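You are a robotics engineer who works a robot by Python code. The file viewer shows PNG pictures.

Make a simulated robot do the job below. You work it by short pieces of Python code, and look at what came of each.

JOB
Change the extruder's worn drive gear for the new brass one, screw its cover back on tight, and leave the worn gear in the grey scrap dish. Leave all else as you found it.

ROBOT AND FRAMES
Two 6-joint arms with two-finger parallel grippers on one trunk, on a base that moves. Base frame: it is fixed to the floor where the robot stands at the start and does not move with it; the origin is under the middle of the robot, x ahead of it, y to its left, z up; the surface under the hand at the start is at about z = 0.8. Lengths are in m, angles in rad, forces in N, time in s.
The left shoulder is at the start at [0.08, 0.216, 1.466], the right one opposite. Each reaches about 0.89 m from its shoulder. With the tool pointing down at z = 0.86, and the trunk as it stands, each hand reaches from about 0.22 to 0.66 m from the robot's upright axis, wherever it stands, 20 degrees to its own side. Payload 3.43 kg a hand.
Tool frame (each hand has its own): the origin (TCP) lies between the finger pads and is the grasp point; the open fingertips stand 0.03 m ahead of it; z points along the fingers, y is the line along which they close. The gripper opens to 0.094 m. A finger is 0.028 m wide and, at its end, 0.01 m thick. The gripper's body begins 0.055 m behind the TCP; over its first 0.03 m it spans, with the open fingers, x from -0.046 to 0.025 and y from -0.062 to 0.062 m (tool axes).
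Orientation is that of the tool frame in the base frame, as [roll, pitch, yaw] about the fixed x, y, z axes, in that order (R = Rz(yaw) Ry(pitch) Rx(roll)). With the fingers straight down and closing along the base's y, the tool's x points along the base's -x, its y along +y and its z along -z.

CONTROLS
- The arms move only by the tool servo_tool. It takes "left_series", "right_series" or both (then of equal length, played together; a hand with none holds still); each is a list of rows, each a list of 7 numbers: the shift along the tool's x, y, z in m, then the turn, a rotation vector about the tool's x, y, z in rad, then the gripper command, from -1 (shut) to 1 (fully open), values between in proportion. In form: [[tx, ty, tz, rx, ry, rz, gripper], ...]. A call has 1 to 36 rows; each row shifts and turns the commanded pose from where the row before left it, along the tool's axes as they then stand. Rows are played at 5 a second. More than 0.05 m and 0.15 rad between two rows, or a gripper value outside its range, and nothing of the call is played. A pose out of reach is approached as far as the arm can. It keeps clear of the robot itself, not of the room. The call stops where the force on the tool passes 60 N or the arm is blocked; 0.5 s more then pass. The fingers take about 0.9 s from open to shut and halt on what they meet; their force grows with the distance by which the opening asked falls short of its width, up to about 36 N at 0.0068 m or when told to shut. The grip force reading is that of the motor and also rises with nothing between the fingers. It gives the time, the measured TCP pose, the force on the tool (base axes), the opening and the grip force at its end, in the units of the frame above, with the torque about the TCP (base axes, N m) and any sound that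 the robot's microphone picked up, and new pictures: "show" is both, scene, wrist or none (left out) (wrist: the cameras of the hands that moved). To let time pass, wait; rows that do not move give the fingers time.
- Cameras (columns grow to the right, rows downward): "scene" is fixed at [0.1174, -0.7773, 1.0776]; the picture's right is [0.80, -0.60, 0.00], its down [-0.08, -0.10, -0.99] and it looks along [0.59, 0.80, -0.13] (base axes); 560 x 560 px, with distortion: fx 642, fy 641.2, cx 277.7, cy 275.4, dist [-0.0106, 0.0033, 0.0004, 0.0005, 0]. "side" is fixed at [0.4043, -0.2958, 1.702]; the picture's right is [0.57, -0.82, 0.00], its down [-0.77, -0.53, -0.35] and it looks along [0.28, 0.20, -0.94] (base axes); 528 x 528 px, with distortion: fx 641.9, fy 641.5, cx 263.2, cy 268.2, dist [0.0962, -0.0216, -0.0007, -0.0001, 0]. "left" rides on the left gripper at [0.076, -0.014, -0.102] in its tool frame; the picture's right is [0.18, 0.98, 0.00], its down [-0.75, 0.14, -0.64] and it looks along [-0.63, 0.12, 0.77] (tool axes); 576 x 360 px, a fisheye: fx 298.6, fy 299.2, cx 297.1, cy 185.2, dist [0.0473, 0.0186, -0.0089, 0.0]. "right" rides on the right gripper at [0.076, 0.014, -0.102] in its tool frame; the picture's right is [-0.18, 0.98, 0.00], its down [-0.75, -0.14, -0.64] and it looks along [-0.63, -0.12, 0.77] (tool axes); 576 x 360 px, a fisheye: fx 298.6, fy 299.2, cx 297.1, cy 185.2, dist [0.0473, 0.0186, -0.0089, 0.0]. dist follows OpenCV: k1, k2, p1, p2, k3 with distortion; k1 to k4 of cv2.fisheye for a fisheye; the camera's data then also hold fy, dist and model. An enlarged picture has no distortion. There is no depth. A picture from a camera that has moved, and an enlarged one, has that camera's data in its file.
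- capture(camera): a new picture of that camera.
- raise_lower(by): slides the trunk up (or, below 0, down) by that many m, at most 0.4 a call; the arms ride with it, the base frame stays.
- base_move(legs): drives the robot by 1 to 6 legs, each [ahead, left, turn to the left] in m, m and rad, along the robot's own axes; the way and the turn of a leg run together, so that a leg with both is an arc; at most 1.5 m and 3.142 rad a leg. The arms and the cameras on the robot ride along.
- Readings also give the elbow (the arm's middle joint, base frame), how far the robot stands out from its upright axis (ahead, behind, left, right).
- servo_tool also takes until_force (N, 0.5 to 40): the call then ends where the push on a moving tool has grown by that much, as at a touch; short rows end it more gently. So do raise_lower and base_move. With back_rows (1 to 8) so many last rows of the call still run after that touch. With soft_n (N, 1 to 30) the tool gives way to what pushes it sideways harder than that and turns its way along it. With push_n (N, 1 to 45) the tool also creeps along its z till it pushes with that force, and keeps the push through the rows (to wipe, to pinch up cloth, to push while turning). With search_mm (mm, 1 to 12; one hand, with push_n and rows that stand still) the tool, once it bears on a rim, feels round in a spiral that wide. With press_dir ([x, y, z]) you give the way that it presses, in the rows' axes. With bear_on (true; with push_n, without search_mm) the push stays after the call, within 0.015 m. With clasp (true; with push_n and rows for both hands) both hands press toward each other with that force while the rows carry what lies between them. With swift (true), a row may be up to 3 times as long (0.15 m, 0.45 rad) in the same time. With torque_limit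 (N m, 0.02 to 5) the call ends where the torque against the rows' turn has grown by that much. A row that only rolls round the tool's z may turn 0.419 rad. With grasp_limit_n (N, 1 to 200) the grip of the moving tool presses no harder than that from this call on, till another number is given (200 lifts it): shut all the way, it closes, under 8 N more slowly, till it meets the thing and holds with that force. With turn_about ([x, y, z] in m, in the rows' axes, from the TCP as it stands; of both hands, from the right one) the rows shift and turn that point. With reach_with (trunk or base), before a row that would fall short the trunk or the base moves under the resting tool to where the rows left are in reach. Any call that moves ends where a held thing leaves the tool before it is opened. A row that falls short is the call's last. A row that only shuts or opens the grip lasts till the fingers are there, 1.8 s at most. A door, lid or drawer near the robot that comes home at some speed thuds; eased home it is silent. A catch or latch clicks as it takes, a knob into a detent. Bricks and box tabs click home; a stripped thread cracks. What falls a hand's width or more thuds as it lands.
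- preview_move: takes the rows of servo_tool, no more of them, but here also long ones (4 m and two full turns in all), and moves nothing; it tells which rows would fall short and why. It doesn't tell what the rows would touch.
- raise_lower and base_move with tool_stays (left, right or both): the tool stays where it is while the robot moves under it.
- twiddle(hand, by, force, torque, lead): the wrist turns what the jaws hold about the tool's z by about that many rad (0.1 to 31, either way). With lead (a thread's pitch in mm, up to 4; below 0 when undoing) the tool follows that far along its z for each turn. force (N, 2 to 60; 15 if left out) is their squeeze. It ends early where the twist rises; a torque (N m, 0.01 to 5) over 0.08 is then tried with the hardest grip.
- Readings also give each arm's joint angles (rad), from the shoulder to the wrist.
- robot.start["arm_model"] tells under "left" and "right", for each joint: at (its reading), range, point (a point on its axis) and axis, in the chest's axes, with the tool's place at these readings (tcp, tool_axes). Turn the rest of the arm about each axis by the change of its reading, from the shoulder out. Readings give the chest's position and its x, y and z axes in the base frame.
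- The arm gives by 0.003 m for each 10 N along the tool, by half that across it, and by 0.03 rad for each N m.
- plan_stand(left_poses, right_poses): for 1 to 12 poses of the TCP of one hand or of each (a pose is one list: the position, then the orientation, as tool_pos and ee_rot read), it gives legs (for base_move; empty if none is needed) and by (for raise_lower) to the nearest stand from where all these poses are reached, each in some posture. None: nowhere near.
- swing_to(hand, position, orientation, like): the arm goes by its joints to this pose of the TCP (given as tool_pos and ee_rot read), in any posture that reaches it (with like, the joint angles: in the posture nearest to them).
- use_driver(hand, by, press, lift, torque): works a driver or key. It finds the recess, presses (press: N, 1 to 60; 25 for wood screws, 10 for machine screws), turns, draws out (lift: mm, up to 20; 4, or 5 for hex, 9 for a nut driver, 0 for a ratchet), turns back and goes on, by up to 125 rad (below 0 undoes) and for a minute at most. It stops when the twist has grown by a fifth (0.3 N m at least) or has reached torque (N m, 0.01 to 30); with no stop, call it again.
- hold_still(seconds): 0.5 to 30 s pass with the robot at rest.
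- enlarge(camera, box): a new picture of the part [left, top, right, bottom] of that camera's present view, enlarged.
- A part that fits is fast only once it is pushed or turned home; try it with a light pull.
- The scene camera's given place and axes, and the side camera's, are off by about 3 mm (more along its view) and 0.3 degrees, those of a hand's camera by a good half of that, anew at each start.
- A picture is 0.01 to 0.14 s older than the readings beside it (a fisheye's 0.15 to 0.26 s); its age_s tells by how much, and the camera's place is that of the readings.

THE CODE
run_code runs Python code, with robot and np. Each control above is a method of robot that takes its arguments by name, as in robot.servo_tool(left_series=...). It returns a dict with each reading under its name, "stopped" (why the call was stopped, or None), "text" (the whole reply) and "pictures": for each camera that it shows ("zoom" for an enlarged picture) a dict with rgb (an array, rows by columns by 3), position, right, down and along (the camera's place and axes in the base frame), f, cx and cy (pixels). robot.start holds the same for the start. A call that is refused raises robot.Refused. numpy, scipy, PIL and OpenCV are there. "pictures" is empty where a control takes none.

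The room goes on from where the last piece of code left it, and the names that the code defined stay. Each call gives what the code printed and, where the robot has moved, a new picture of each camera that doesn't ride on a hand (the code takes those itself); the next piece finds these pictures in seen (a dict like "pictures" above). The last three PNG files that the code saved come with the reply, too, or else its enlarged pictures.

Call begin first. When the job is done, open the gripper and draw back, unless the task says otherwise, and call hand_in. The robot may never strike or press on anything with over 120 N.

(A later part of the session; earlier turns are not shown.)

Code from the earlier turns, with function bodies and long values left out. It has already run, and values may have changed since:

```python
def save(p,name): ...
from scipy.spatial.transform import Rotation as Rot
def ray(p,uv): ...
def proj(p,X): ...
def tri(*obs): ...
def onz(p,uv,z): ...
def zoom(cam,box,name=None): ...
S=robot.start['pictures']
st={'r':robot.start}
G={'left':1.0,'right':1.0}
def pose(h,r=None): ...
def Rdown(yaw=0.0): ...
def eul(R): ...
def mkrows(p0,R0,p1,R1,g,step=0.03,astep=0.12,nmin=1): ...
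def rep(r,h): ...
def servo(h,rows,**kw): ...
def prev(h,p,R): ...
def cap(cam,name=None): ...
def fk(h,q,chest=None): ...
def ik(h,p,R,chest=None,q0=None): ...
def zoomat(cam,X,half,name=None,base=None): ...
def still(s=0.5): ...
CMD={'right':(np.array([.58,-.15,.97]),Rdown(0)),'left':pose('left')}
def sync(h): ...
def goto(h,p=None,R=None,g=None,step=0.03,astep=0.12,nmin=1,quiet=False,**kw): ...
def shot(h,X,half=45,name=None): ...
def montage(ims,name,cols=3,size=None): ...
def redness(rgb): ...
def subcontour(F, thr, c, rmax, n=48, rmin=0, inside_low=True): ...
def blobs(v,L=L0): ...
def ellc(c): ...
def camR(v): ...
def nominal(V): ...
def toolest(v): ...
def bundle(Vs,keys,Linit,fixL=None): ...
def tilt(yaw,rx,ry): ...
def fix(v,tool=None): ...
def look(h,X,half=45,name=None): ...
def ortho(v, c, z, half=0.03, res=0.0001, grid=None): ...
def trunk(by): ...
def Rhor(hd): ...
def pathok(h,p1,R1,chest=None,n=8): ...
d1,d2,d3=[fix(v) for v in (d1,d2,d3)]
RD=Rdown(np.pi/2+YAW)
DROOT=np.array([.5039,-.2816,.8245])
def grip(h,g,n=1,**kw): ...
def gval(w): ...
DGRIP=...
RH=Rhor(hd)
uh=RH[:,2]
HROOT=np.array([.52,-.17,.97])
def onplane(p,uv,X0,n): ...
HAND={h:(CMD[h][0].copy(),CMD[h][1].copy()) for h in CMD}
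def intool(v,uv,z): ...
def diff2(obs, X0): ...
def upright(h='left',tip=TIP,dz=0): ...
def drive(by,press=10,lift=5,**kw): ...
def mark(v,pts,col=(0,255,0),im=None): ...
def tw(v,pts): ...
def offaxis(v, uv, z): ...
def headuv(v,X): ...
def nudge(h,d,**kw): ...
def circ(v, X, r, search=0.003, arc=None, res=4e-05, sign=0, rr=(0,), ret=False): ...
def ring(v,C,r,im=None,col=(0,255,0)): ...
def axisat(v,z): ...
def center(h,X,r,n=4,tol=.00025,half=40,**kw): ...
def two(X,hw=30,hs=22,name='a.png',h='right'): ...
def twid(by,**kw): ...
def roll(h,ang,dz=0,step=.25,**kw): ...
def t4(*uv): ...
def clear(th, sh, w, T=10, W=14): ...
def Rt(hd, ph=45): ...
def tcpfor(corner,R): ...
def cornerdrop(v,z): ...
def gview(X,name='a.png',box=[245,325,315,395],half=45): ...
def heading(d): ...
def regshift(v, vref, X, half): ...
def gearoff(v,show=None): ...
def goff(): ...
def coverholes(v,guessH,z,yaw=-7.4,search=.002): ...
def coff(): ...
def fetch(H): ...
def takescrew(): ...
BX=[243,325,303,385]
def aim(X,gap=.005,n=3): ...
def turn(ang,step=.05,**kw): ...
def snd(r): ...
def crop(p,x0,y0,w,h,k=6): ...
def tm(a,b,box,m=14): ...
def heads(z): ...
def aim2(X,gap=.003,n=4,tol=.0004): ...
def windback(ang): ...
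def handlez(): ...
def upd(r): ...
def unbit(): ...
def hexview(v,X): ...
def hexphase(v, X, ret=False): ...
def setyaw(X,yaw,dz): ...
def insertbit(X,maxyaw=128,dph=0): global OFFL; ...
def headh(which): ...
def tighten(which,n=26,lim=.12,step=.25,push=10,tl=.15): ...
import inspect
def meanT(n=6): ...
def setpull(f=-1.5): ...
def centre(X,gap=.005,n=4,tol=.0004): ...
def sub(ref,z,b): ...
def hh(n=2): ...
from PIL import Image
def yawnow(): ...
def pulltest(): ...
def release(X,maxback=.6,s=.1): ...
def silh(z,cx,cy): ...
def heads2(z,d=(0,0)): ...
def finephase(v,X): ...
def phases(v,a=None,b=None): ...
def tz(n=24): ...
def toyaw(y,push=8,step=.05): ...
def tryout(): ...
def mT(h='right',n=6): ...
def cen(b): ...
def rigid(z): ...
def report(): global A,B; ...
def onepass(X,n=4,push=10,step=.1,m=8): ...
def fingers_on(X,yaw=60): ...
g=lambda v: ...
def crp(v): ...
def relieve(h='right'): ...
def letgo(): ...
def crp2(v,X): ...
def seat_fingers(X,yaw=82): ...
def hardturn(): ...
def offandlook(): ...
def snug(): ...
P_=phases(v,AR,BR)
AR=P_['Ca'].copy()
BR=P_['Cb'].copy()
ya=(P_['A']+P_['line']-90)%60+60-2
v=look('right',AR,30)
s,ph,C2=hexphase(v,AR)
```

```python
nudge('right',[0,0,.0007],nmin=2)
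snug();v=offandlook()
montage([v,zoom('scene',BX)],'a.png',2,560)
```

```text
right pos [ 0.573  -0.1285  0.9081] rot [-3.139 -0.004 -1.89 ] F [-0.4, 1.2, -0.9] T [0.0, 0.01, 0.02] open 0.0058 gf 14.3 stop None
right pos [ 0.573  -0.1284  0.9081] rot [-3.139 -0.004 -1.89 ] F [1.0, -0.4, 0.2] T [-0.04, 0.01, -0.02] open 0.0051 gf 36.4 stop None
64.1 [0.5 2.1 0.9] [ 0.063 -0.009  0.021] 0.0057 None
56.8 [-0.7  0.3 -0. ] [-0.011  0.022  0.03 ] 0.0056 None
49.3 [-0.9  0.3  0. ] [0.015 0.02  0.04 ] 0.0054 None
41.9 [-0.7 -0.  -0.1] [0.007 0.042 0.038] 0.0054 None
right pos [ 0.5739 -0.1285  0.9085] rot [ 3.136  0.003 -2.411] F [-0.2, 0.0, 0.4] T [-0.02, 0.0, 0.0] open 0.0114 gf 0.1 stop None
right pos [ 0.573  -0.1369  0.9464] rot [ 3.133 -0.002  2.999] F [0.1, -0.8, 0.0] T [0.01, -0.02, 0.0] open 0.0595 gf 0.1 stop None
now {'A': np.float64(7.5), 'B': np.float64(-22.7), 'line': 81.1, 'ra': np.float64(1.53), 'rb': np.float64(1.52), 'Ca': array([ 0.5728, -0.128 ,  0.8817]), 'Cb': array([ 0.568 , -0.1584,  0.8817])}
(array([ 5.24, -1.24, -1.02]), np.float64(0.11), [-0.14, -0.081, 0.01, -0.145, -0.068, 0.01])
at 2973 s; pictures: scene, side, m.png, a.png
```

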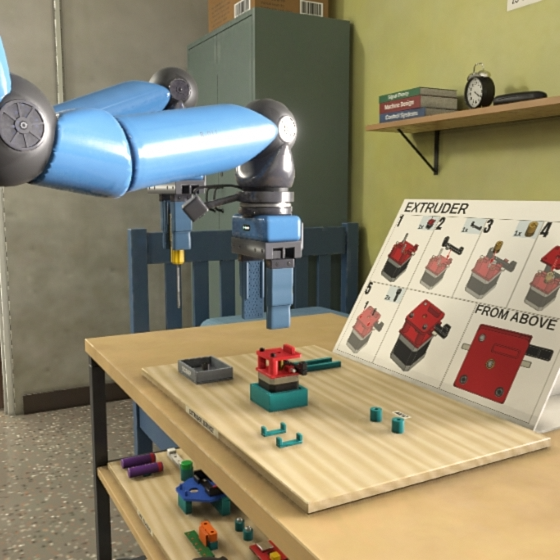

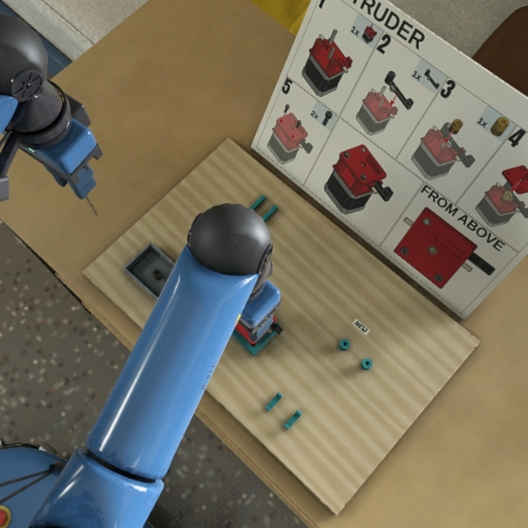

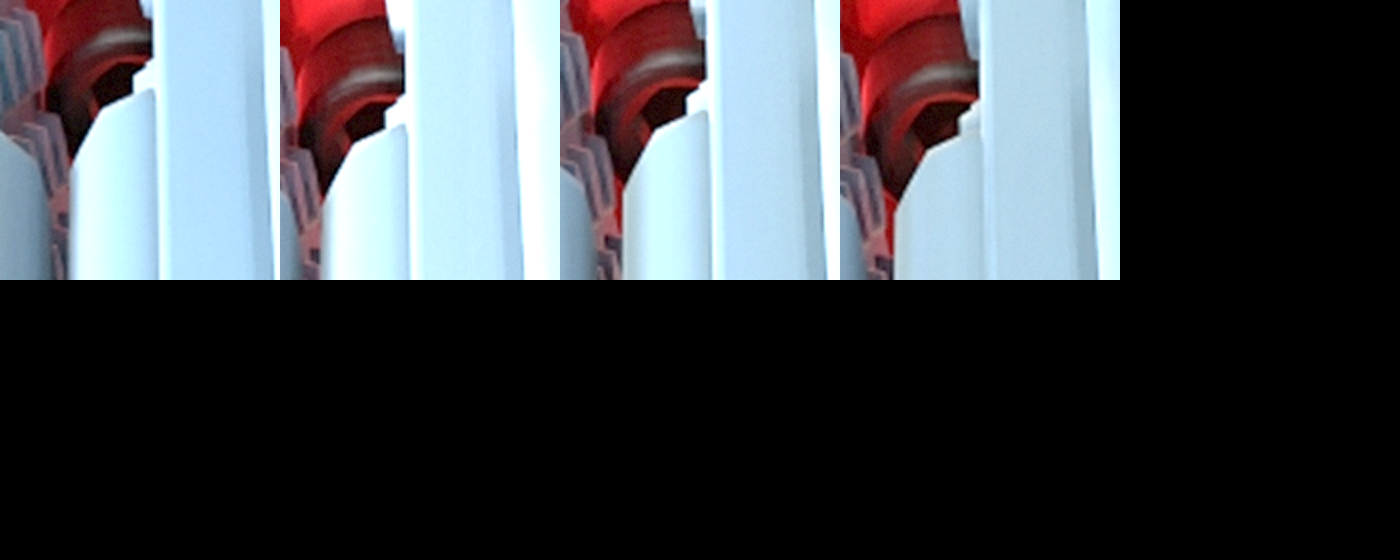

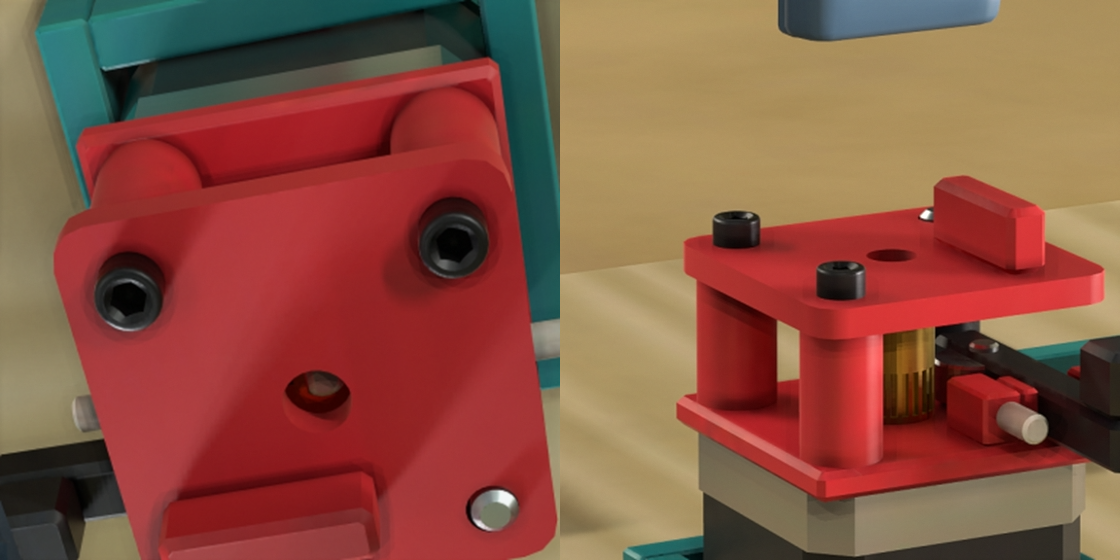

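```python
print({k:(np.round(x[0],4),np.round(eul(x[1]),3)) if isinstance(x,tuple) else x for k,x in HAND.items()})
print(uh,HROOT,DGRIP,DROOT,np.round(RH,3),np.round(RD,3))
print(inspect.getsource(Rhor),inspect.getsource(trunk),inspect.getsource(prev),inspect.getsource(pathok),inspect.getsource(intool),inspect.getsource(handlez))
goto('right',[CMD['right'][0][0],CMD['right'][0][1],.96],g=gval(.06),quiet=True)
Dg=(DGRIP[0] if isinstance(DGRIP,tuple) else DGRIP)
goto('right',[Dg[0]+.005,Dg[1],.93],RD,g=gval(.06))
still();vc=look('right',np.array([Dg[0]+.005,Dg[1],.82]),90)
O=ortho(vc,np.array([.51,-.27,0]),.822,.06,.0002);O0=ortho(d1,np.array([.51,-.27,0]),.822,.06,.0002)
Image.fromarray(np.hstack([O0,O])).save('m.png')
print(st['r']['chest position'])
```

```text
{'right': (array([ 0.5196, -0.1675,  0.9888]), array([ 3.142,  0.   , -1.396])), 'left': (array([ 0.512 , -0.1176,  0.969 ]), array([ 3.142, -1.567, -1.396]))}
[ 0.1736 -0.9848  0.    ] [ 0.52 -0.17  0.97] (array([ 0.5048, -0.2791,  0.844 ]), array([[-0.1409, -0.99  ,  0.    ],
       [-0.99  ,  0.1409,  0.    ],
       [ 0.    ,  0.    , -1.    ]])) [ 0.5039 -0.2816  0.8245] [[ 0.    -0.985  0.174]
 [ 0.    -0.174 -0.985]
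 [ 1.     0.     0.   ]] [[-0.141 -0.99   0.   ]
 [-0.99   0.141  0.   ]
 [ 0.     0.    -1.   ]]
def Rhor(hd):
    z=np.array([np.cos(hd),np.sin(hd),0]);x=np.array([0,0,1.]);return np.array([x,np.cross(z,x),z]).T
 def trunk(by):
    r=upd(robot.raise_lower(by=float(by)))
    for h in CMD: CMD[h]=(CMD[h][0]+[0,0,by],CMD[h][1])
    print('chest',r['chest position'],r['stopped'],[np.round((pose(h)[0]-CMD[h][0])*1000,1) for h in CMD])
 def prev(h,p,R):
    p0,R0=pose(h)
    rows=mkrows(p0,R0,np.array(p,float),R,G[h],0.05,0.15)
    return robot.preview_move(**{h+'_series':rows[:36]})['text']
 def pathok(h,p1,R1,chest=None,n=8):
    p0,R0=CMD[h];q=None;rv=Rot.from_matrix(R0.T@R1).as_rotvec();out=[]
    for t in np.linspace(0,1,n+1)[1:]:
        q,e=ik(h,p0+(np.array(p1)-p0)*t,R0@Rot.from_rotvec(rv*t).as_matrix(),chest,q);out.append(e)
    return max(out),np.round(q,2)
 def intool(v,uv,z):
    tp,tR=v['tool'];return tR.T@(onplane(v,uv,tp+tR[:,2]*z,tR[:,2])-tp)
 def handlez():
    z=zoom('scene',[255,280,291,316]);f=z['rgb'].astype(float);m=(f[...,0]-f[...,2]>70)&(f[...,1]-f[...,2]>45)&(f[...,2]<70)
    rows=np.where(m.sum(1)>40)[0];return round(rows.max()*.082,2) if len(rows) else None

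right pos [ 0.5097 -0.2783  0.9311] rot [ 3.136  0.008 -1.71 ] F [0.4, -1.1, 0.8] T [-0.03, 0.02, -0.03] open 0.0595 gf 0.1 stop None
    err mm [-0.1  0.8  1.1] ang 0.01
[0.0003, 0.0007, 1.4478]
at 2977 s; pictures: scene, side, m.png
```

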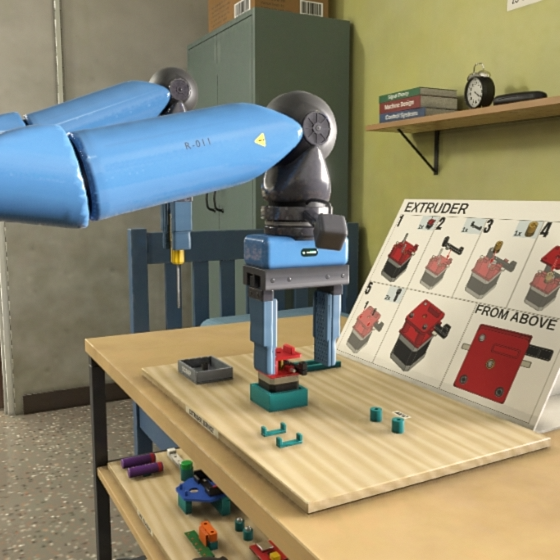

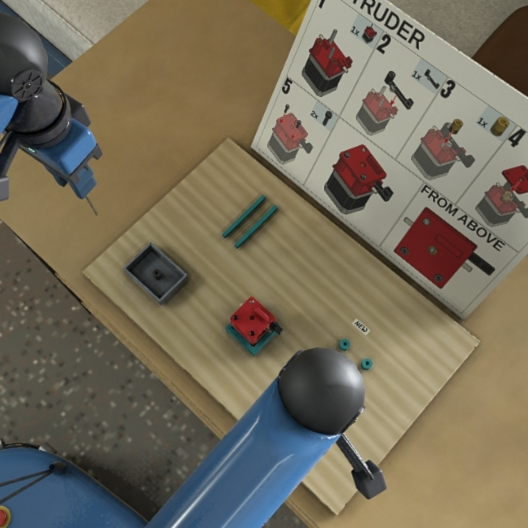

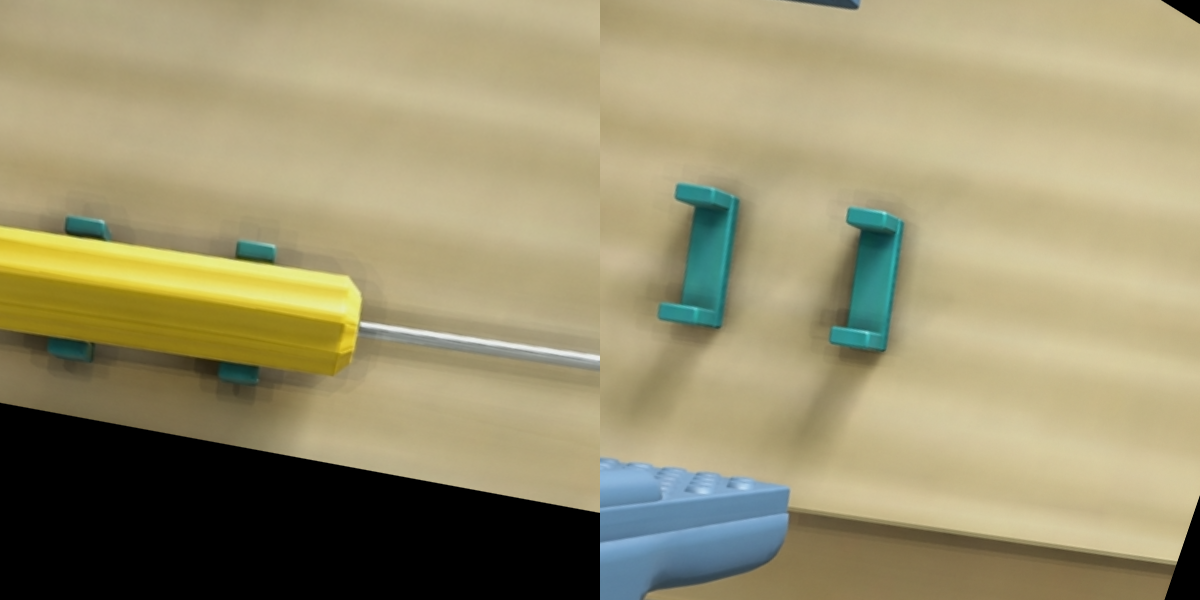

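```python
goto('right',[Dg[0]+.008,Dg[1]+.035,.93],Rdown(np.radians(-8)),g=gval(.09),quiet=True)
still();vc2=look('right',np.array([Dg[0]+.008,Dg[1]+.035,.82]),70)
goto('right',[Dg[0]+.008,Dg[1]+.06,.93],RD,g=gval(.09),quiet=True)
still();vc3=look('right',np.array([Dg[0]+.008,Dg[1]+.035,.82]),70)
cc=np.array([.5155,-.245,0])
for zc in (.822,.826):
    Os=[ortho(x,cc,zc,.03,.00012) for x in (vc,vc2,vc3)]
    Image.fromarray(np.hstack(Os)).save('m.png' if zc<.823 else 'a.png')
print([np.round(x['position'],3) for x in (vc,vc2,vc3)])
```

```text
[array([ 0.486, -0.353,  1.035]), array([ 0.438, -0.22 ,  1.036]), array([ 0.488, -0.294,  1.036])]
at 2985 s; pictures: scene, side, m.png, a.png
```

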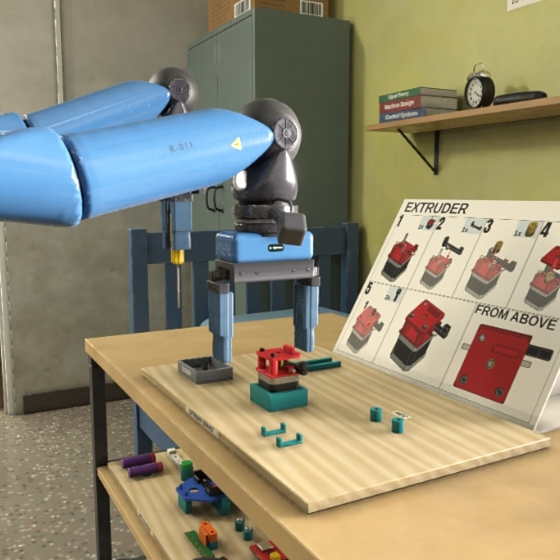

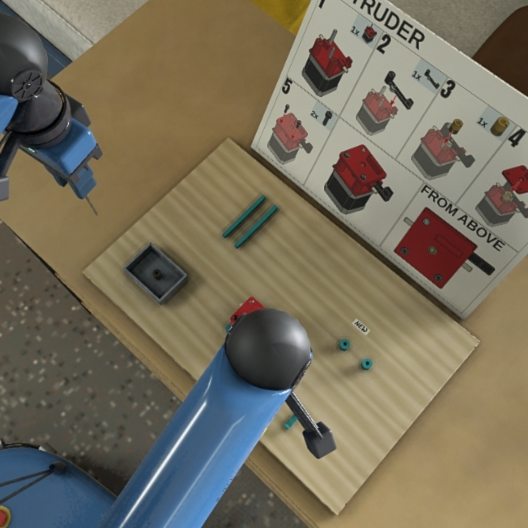

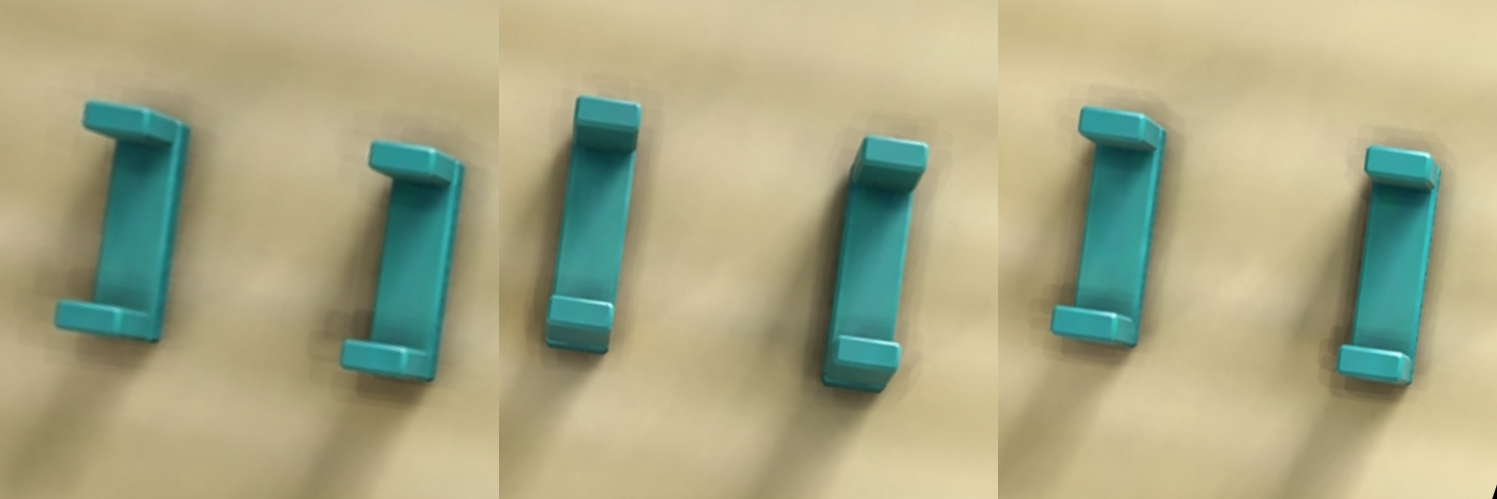

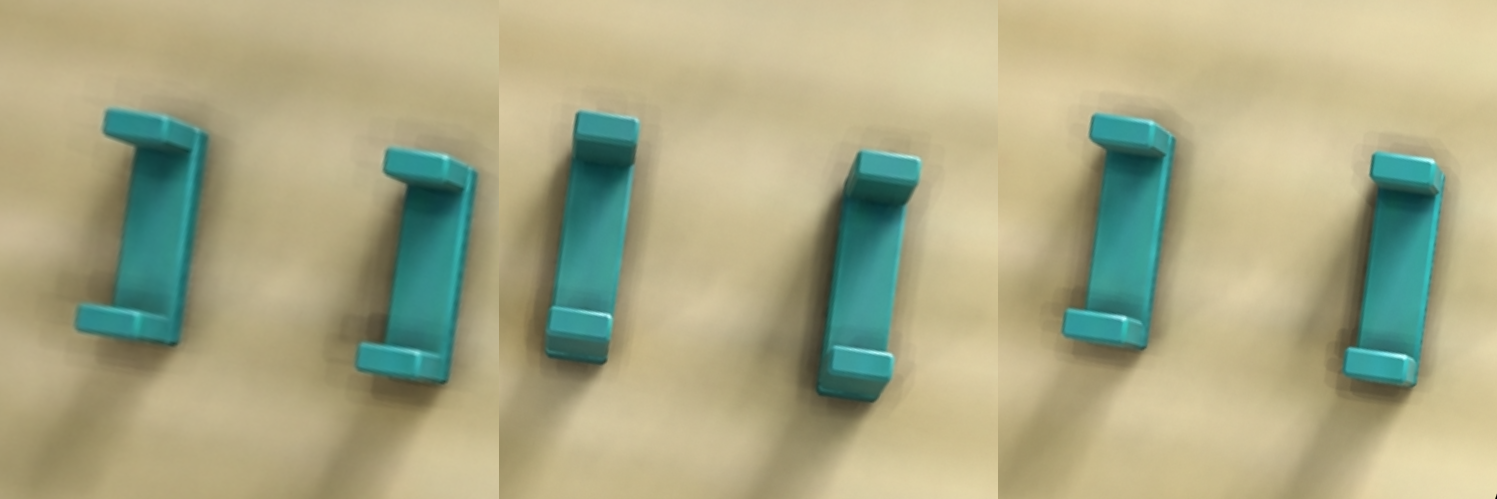

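```python
CRF=np.array([.5152,-.2613,.822]);CRR=np.array([.5201,-.2269,.822]);ud=(CRF-CRR)/np.linalg.norm(CRF-CRR)
goto('right',CMD['right'][0]+[0,0,.04],g=gval(.04),quiet=True)
goto('right',HAND['right'][0]+uh*.13-[0,0,.012],HAND['right'][1],g=gval(.04))
trunk(.012)
sync('left');sync('right')
R0_=Rdown(np.radians(100));R1=Rot.from_rotvec(Rot.from_matrix(RH@R0_.T).as_rotvec()*.5).as_matrix()@R0_
print(pathok('left',[.55,.0,1.03],Rdown(np.radians(100))))
print(prev('left',[.55,.0,1.03],Rdown(np.radians(100))))
```

```text
right pos [ 0.5406 -0.296   0.9776] rot [-3.14   0.004 -1.397] F [-0.5, -0.3, 0.6] T [0.02, 0.0, -0.03] open 0.0401 gf 0.1 stop None
    err mm [-1.5 -0.4  0.8] ang 0.0044
chest [-0.0006, -0.0, 1.4604] None [array([-0.7, -0.3, -0.1]), array([ 0.6, -2.5, -1.7])]
(0.0, array([-0.43,  0.5 ,  0.  ,  1.42,  0.  , -1.92,  2.17]))
every row is in reach
at 2988 s; pictures: scene, side
```

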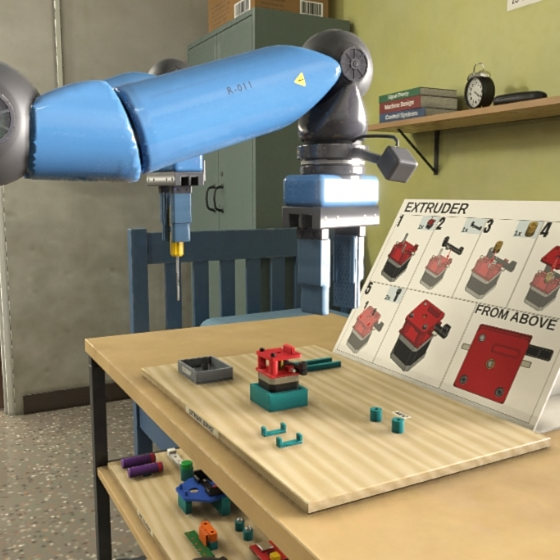

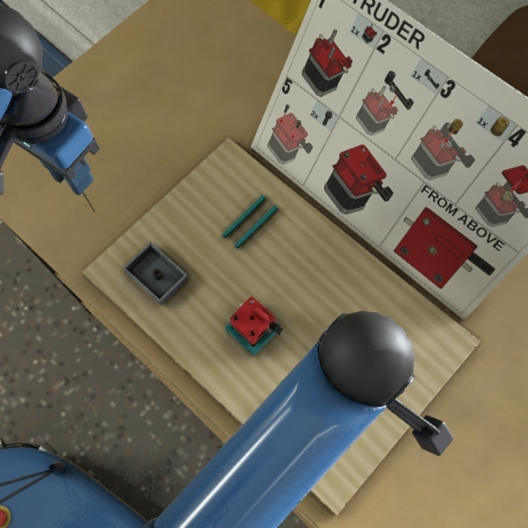

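```python
goto('left',[.55,.0,1.03],Rdown(np.radians(100)))
for p_,R_ in (([.53,-.09,1.02],R1),(HAND['left'][0],HAND['left'][1])):
    t=prev('left',p_,R_);print(t,pathok('left',p_,R_))
    if 'every row is in reach' not in t: break
    r=goto('left',p_,R_,step=.015,astep=.08)
    if r['stopped']: break
print(st['r']['left_joint angles'],st['r']['chest position'])
```

```text
left pos [0.5507 0.0014 1.0316] rot [ 3.138 -0.001 -1.398] F [0.3, 0.0, -0.1] T [-0.01, 0.04, -0.01] open 0.0186 gf 35.8 stop None
    err mm [0.7 1.4 1.6] ang 0.0041
every row is in reach (0.0, array([-0.36,  0.29,  0.  ,  1.53,  0.66, -1.39,  2.13]))
left pos [ 0.5302 -0.0884  1.0225] rot [ 3.14  -0.783 -1.395] F [0.1, -0.4, 0.0] T [0.01, 0.03, -0.01] open 0.0186 gf 36.1 stop None
    err mm [0.2 1.6 2.5] ang 0.0027
every row is in reach (0.0, array([-0.32,  0.29,  0.  ,  0.9 ,  1.77, -1.11,  1.14]))
left pos [ 0.513  -0.1165  0.97  ] rot [ 2.71  -1.568 -0.962] F [0.1, 0.0, 0.2] T [-0.01, 0.01, -0.03] open 0.0186 gf 35.4 stop None
    err mm [1.  1.1 1. ] ang 0.0033
[-0.318, 0.274, 0.0, 0.925, 1.763, -1.112, 1.155] [-0.0002, -0.0003, 1.4605]
at 2996 s; pictures: scene, side
```

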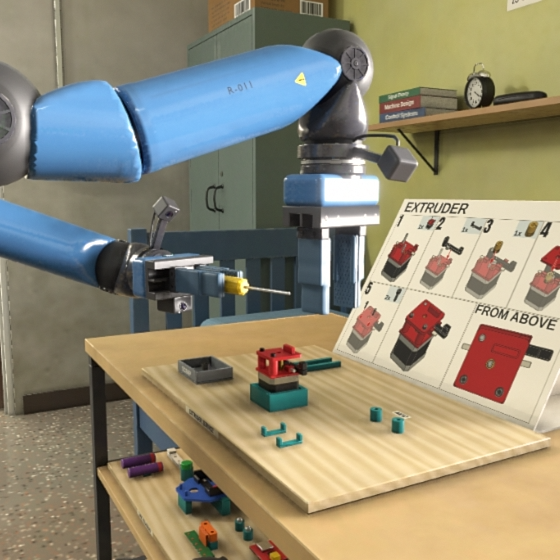

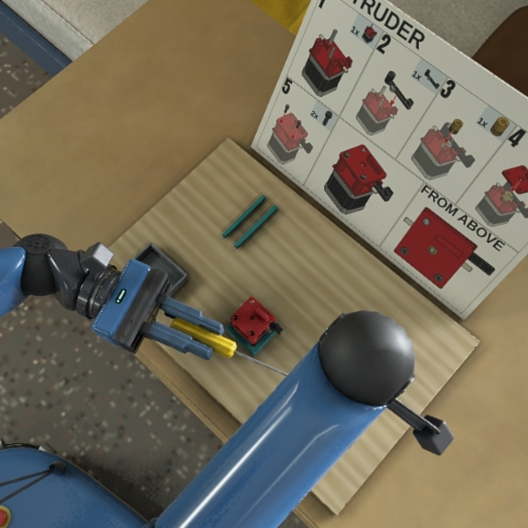

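```python
pl,Rl=pose('left');dl=pl-HAND['left'][0];print(dl)
PR=HAND['right'][0]+dl
goto('right',PR+uh*.10,HAND['right'][1],quiet=True)
r=goto('right',PR+uh*.02,step=.005,until_force=3)
still();root=pl+Rl[:,2]*.053
vr_=look('right',root,60);vl_=look('left',root,60)
u0,v0=proj(S['scene'],root);sc_=zoom('scene',[u0-55,v0-55,u0+55,v0+55])
montage([vr_,vl_,sc_],'m.png',3,500)
```

```text
[0.001  0.0011 0.001 ]
right pos [ 0.5245 -0.1857  0.9908] rot [-3.14   0.004 -1.399] F [1.3, -0.3, -0.2] T [0.01, -0.01, 0.0] open 0.0401 gf 0.1 stop None
    err mm [0.4 0.4 1. ] ang 0.0051
at 3002 s; pictures: scene, side, m.png
```

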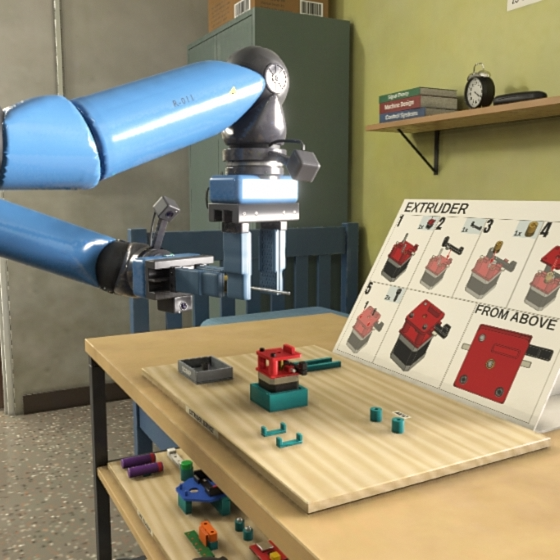

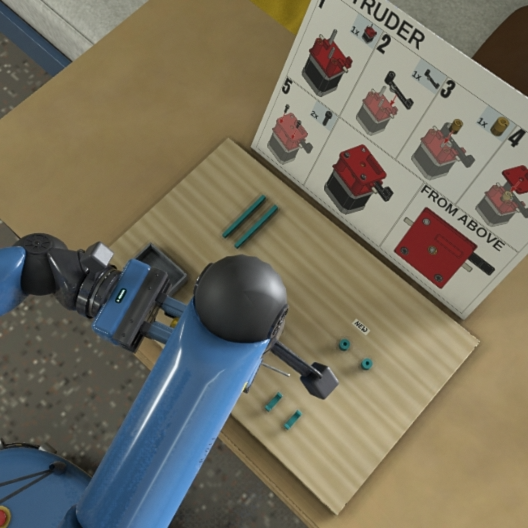

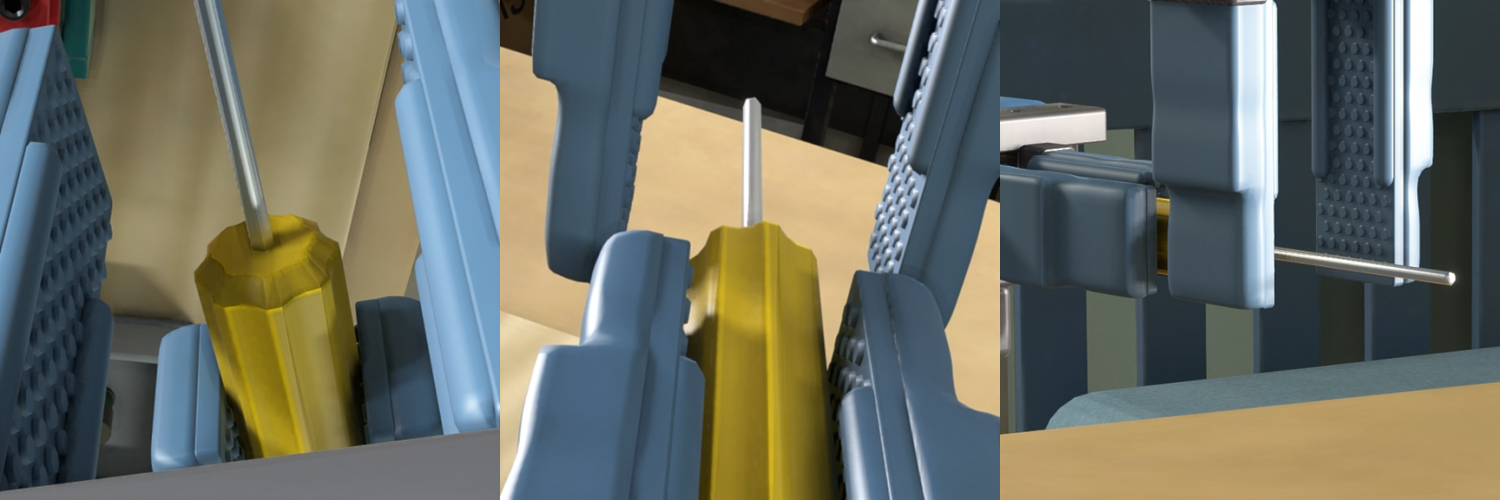

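```python
print('root in right tool',np.round(intool(vr_,(262*576/500,243*576/500),.0195)*1000,1))
r=goto('right',PR,step=.002,until_force=2.5)
still();vr_=look('right',root,60);sc_=zoom('scene',[u0-55,v0-55,u0+55,v0+55])
tp,tR=vr_['tool']
montage([mark(vr_,tw(vr_,[[.0025,0,.0195],[.04,0,.0195]])),sc_],'m.png',2,576)
```

```text
root in right tool [-16.3  -0.6  19.5]
right pos [ 0.5206 -0.1669  0.9906] rot [-3.14   0.004 -1.399] F [0.2, -0.1, 0.0] T [0.03, -0.02, -0.01] open 0.0401 gf 0.1 stop None
    err mm [ 0.  -0.5  0.8] ang 0.0051
at 3005 s; pictures: scene, side, m.png
```

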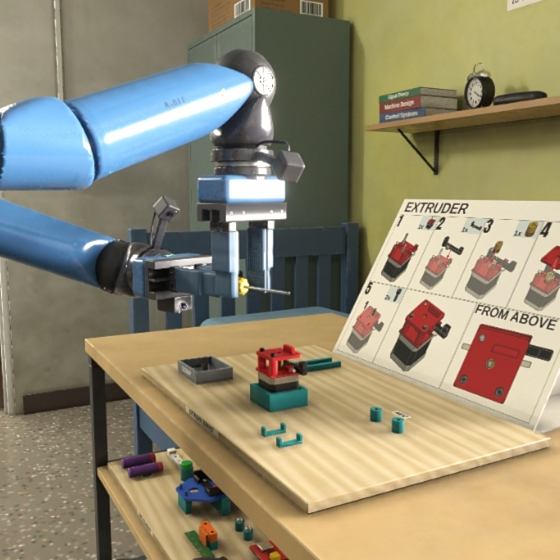

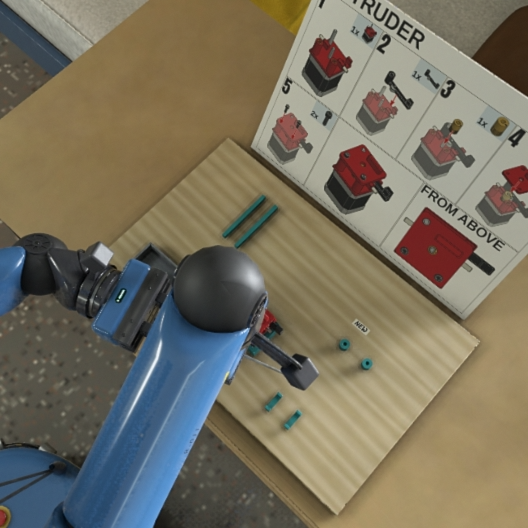

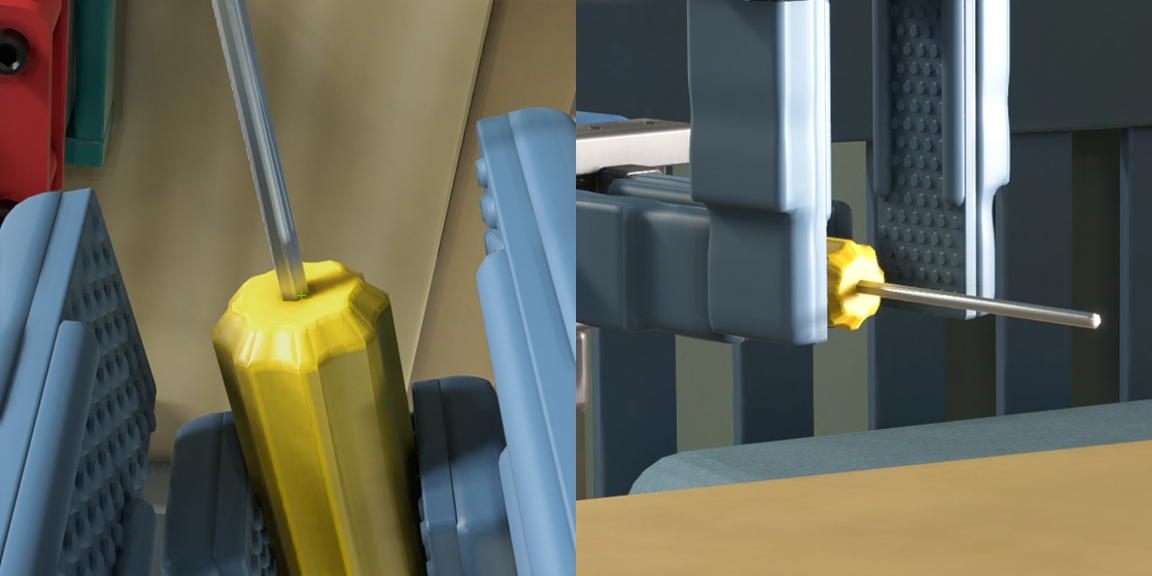

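```python
grip('right',gval(.026),2,grasp_limit_n=200)
r=grip('right',-1,4);r=still();rep(r,'right');rep(r,'left')
if .016<r['right_opening']<.022 and r['right_gripper_force']>30:
    grip('left',gval(.042),4)
    still();a=zoom('scene',[u0-75,v0-55,u0+55,v0+75])
    r=nudge('left',-uh*.085,step=.005,until_force=3,quiet=False)
    still();vr_=look('right',root,60)
    montage([a,mark(vr_,tw(vr_,[[.0025,0,.0195],[.04,0,.0195]])),zoom('scene',[u0-75,v0-55,u0+55,v0+75])],'m.png',3,500)
```

```text
right pos [ 0.5212 -0.1666  0.99  ] rot [ 3.138 -0.002 -1.398] F [-0.1, -0.3, -0.5] T [-0.02, -0.03, -0.01] open 0.0262 gf 0.2 stop None
right pos [ 0.5208 -0.1663  0.9898] rot [ 3.137 -0.002 -1.398] F [2.0, 0.7, 0.2] T [-0.02, -0.02, -0.05] open 0.0183 gf 36.1 stop None
right pos [ 0.5208 -0.1663  0.9898] rot [ 3.137 -0.002 -1.398] F [1.9, 0.5, -0.5] T [0.0, -0.08, -0.06] open 0.0183 gf 35.9 stop None
left pos [ 0.5113 -0.1165  0.9715] rot [ 2.876 -1.567 -1.127] F [-3.8, 0.2, -0.2] T [0.03, -0.03, -0.06] open 0.0186 gf 35.4 stop None
left pos [ 0.5118 -0.1162  0.9708] rot [ 2.802 -1.567 -1.056] F [0.1, -0.7, 0.2] T [-0.03, 0.04, -0.03] open 0.0417 gf 0.1 stop None
left pos [ 0.4976 -0.0314  0.971 ] rot [ 2.895 -1.568 -1.147] F [-0.5, -0.7, 0.4] T [0.02, 0.01, -0.01] open 0.0417 gf 0.0 stop None
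    err mm [0.4 2.5 2. ] ang 0.003
at 3014 s; pictures: scene, side, m.png
```

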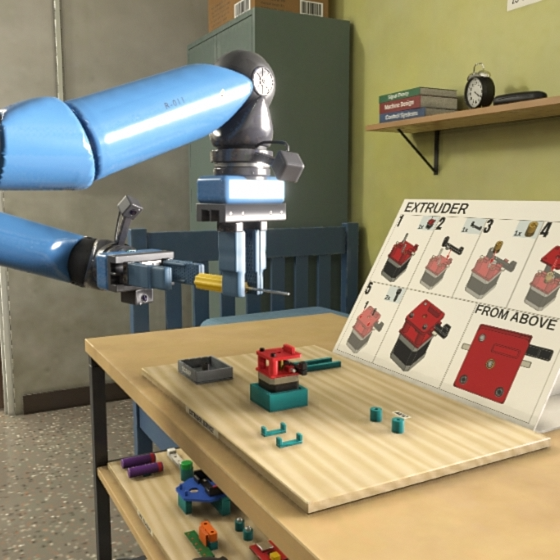

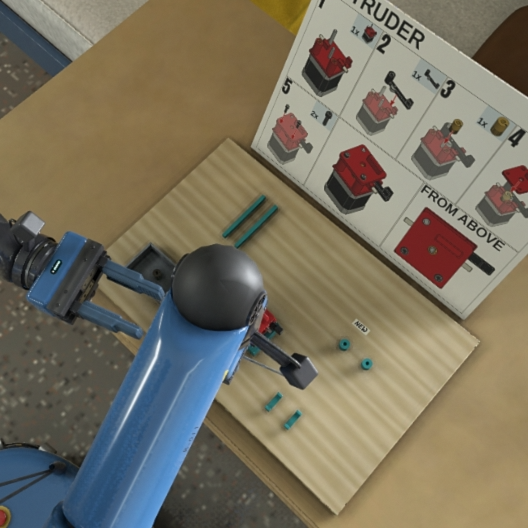

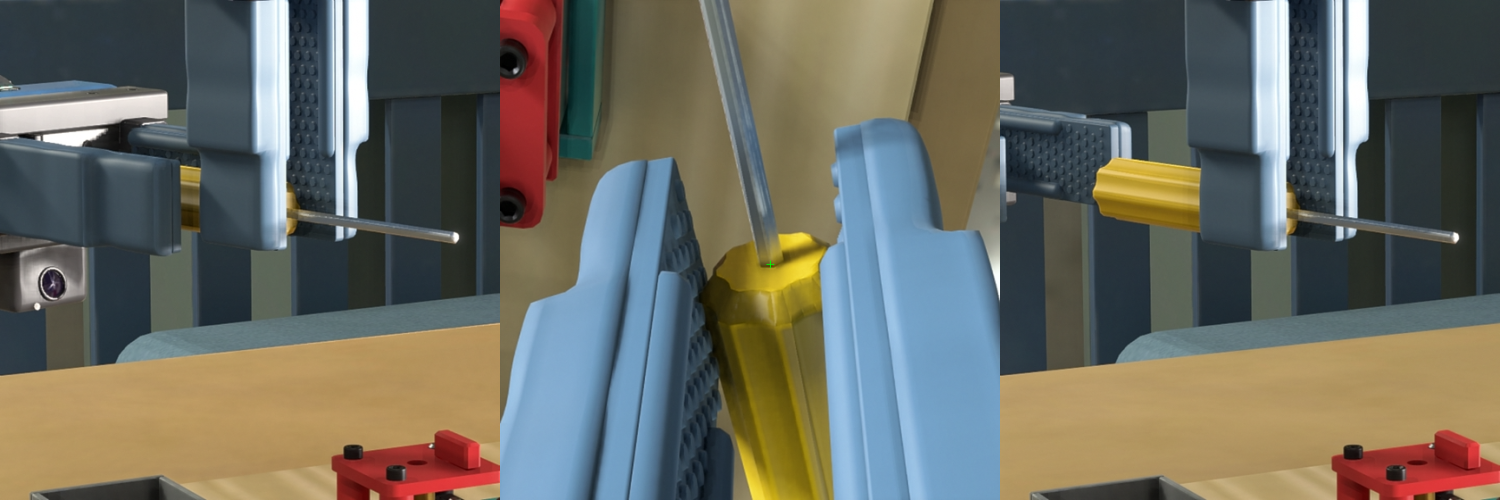

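```python
nudge('left',-uh*.03)
newroot=CRF+ud*.0228;PG=np.array([*(newroot-ud*.0025)[:2],.845]);print(PG)
goto('right',[PG[0],PG[1],.97],RD,step=.015,quiet=True)
goto('right',PG+[0,0,.028],RD,step=.012)
still();v=look('right',CRF,70)
pts=[CRF,CRR,np.array([*newroot[:2],.8245])]
u1,v1=proj(S['scene'],CRF+[0,0,.01])
sc_=zoom('scene',[u1-45,v1-45,u1+45,v1+45])
montage([mark(v,pts),sc_],'m.png',2,576)
```

```text
[ 0.5123 -0.2814  0.845 ]
right pos [ 0.5114 -0.2815  0.8723] rot [ 3.14  0.   -1.71] F [-0.7, -0.2, -0.6] T [-0.04, 0.0, 0.02] open 0.0183 gf 35.6 stop None
    err mm [-0.9 -0.1 -0.7] ang 0.0027
at 3020 s; pictures: scene, side, m.png
```

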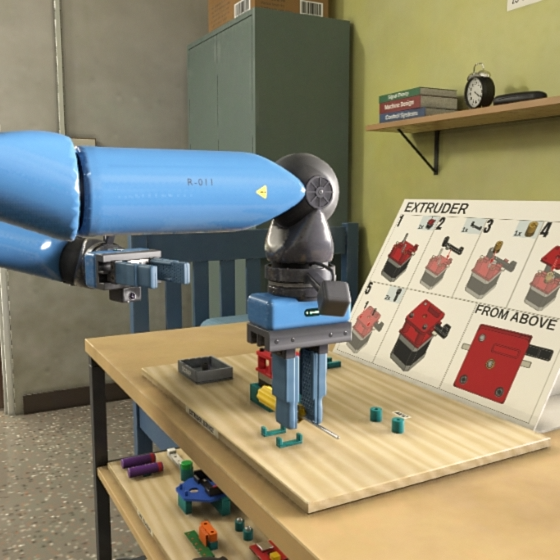

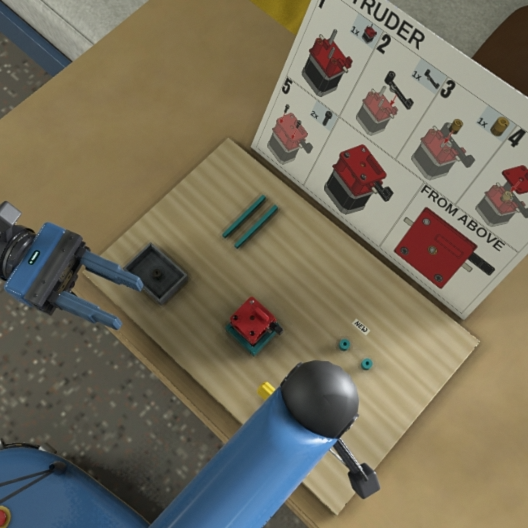

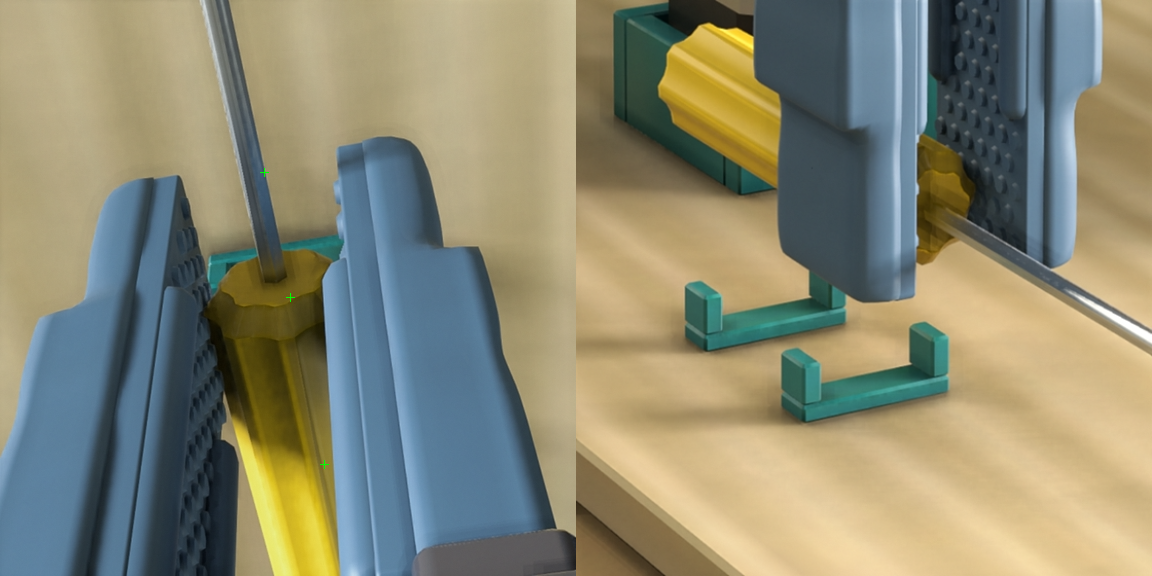

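```python
PG=PG+ud*.0015
r=goto('right',PG+[.0005,0,.011],step=.002,until_force=2.5)
still();v=look('right',CRF,50);print(np.round((v['tool'][0]-PG)*1000,1))
sc_=zoom('scene',[u1-40,v1-35,u1+40,v1+45])
montage([mark(v,pts),sc_],'m.png',2,576)
```

```text
right pos [ 0.5122 -0.2848  0.8565] rot [ 3.14  0.   -1.71] F [-0.5, 0.3, -0.7] T [0.01, 0.0, 0.03] open 0.0183 gf 36.4 stop None
    err mm [-0.4 -1.9  0.5] ang 0.0027
[ 0.8 -0.7 11.2]
at 3023 s; pictures: scene, side, m.png
```

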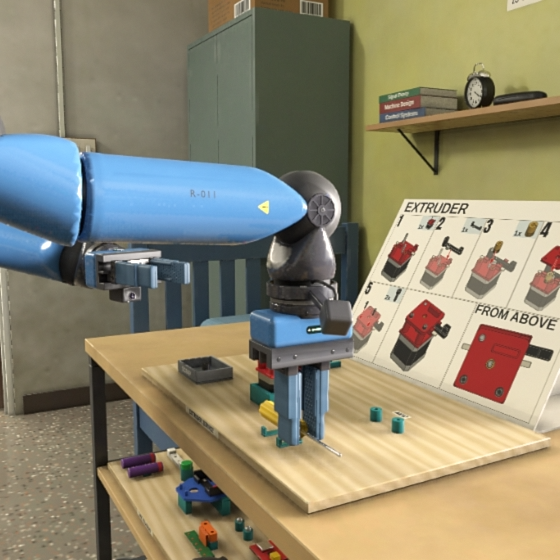

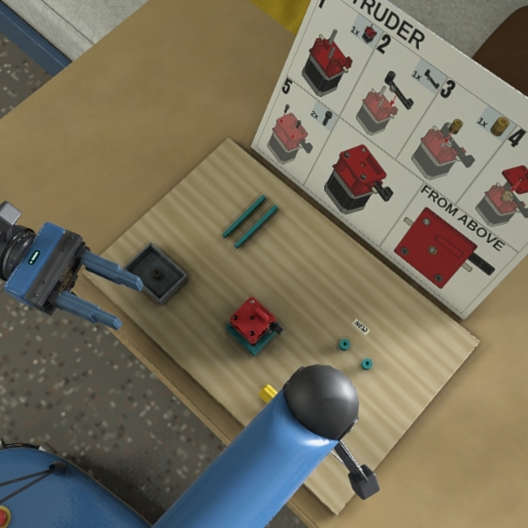

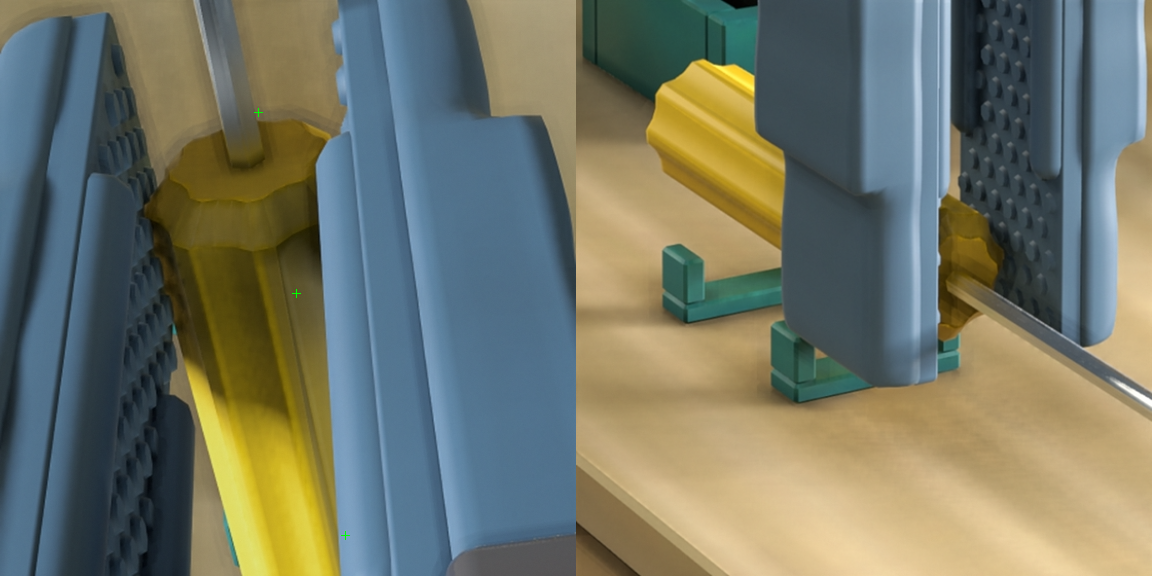

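```python
r=goto('right',PG+[0,0,-.004],step=.001,until_force=2.5)
print(mT(n=4));v=look('right',CRF,50);print(np.round((v['tool'][0]-PG)*1000,1))
sc_=zoom('scene',[u1-40,v1-35,u1+40,v1+45])
montage([v,sc_],'m.png',2,576)
```

```text
right pos [ 0.5114 -0.2834  0.8459] rot [ 3.14  0.   -1.71] F [0.1, 0.2, 2.0] T [0.0, 0.03, 0.01] open 0.0183 gf 36.2 stop stopped in row 13 (right hand): the force on the tool changed by as much as was asked; the commanded pose now lies on the row's line, as far along as the tool got
    err mm [-0.7 -0.5  4.9] ang 0.0027
(array([ 0.1, -0.1,  1.1]), array([ 0.008, -0.002,  0.   ]))
[ 0.  -0.5  0.6]
at 3028 s; pictures: scene, side, m.png
```

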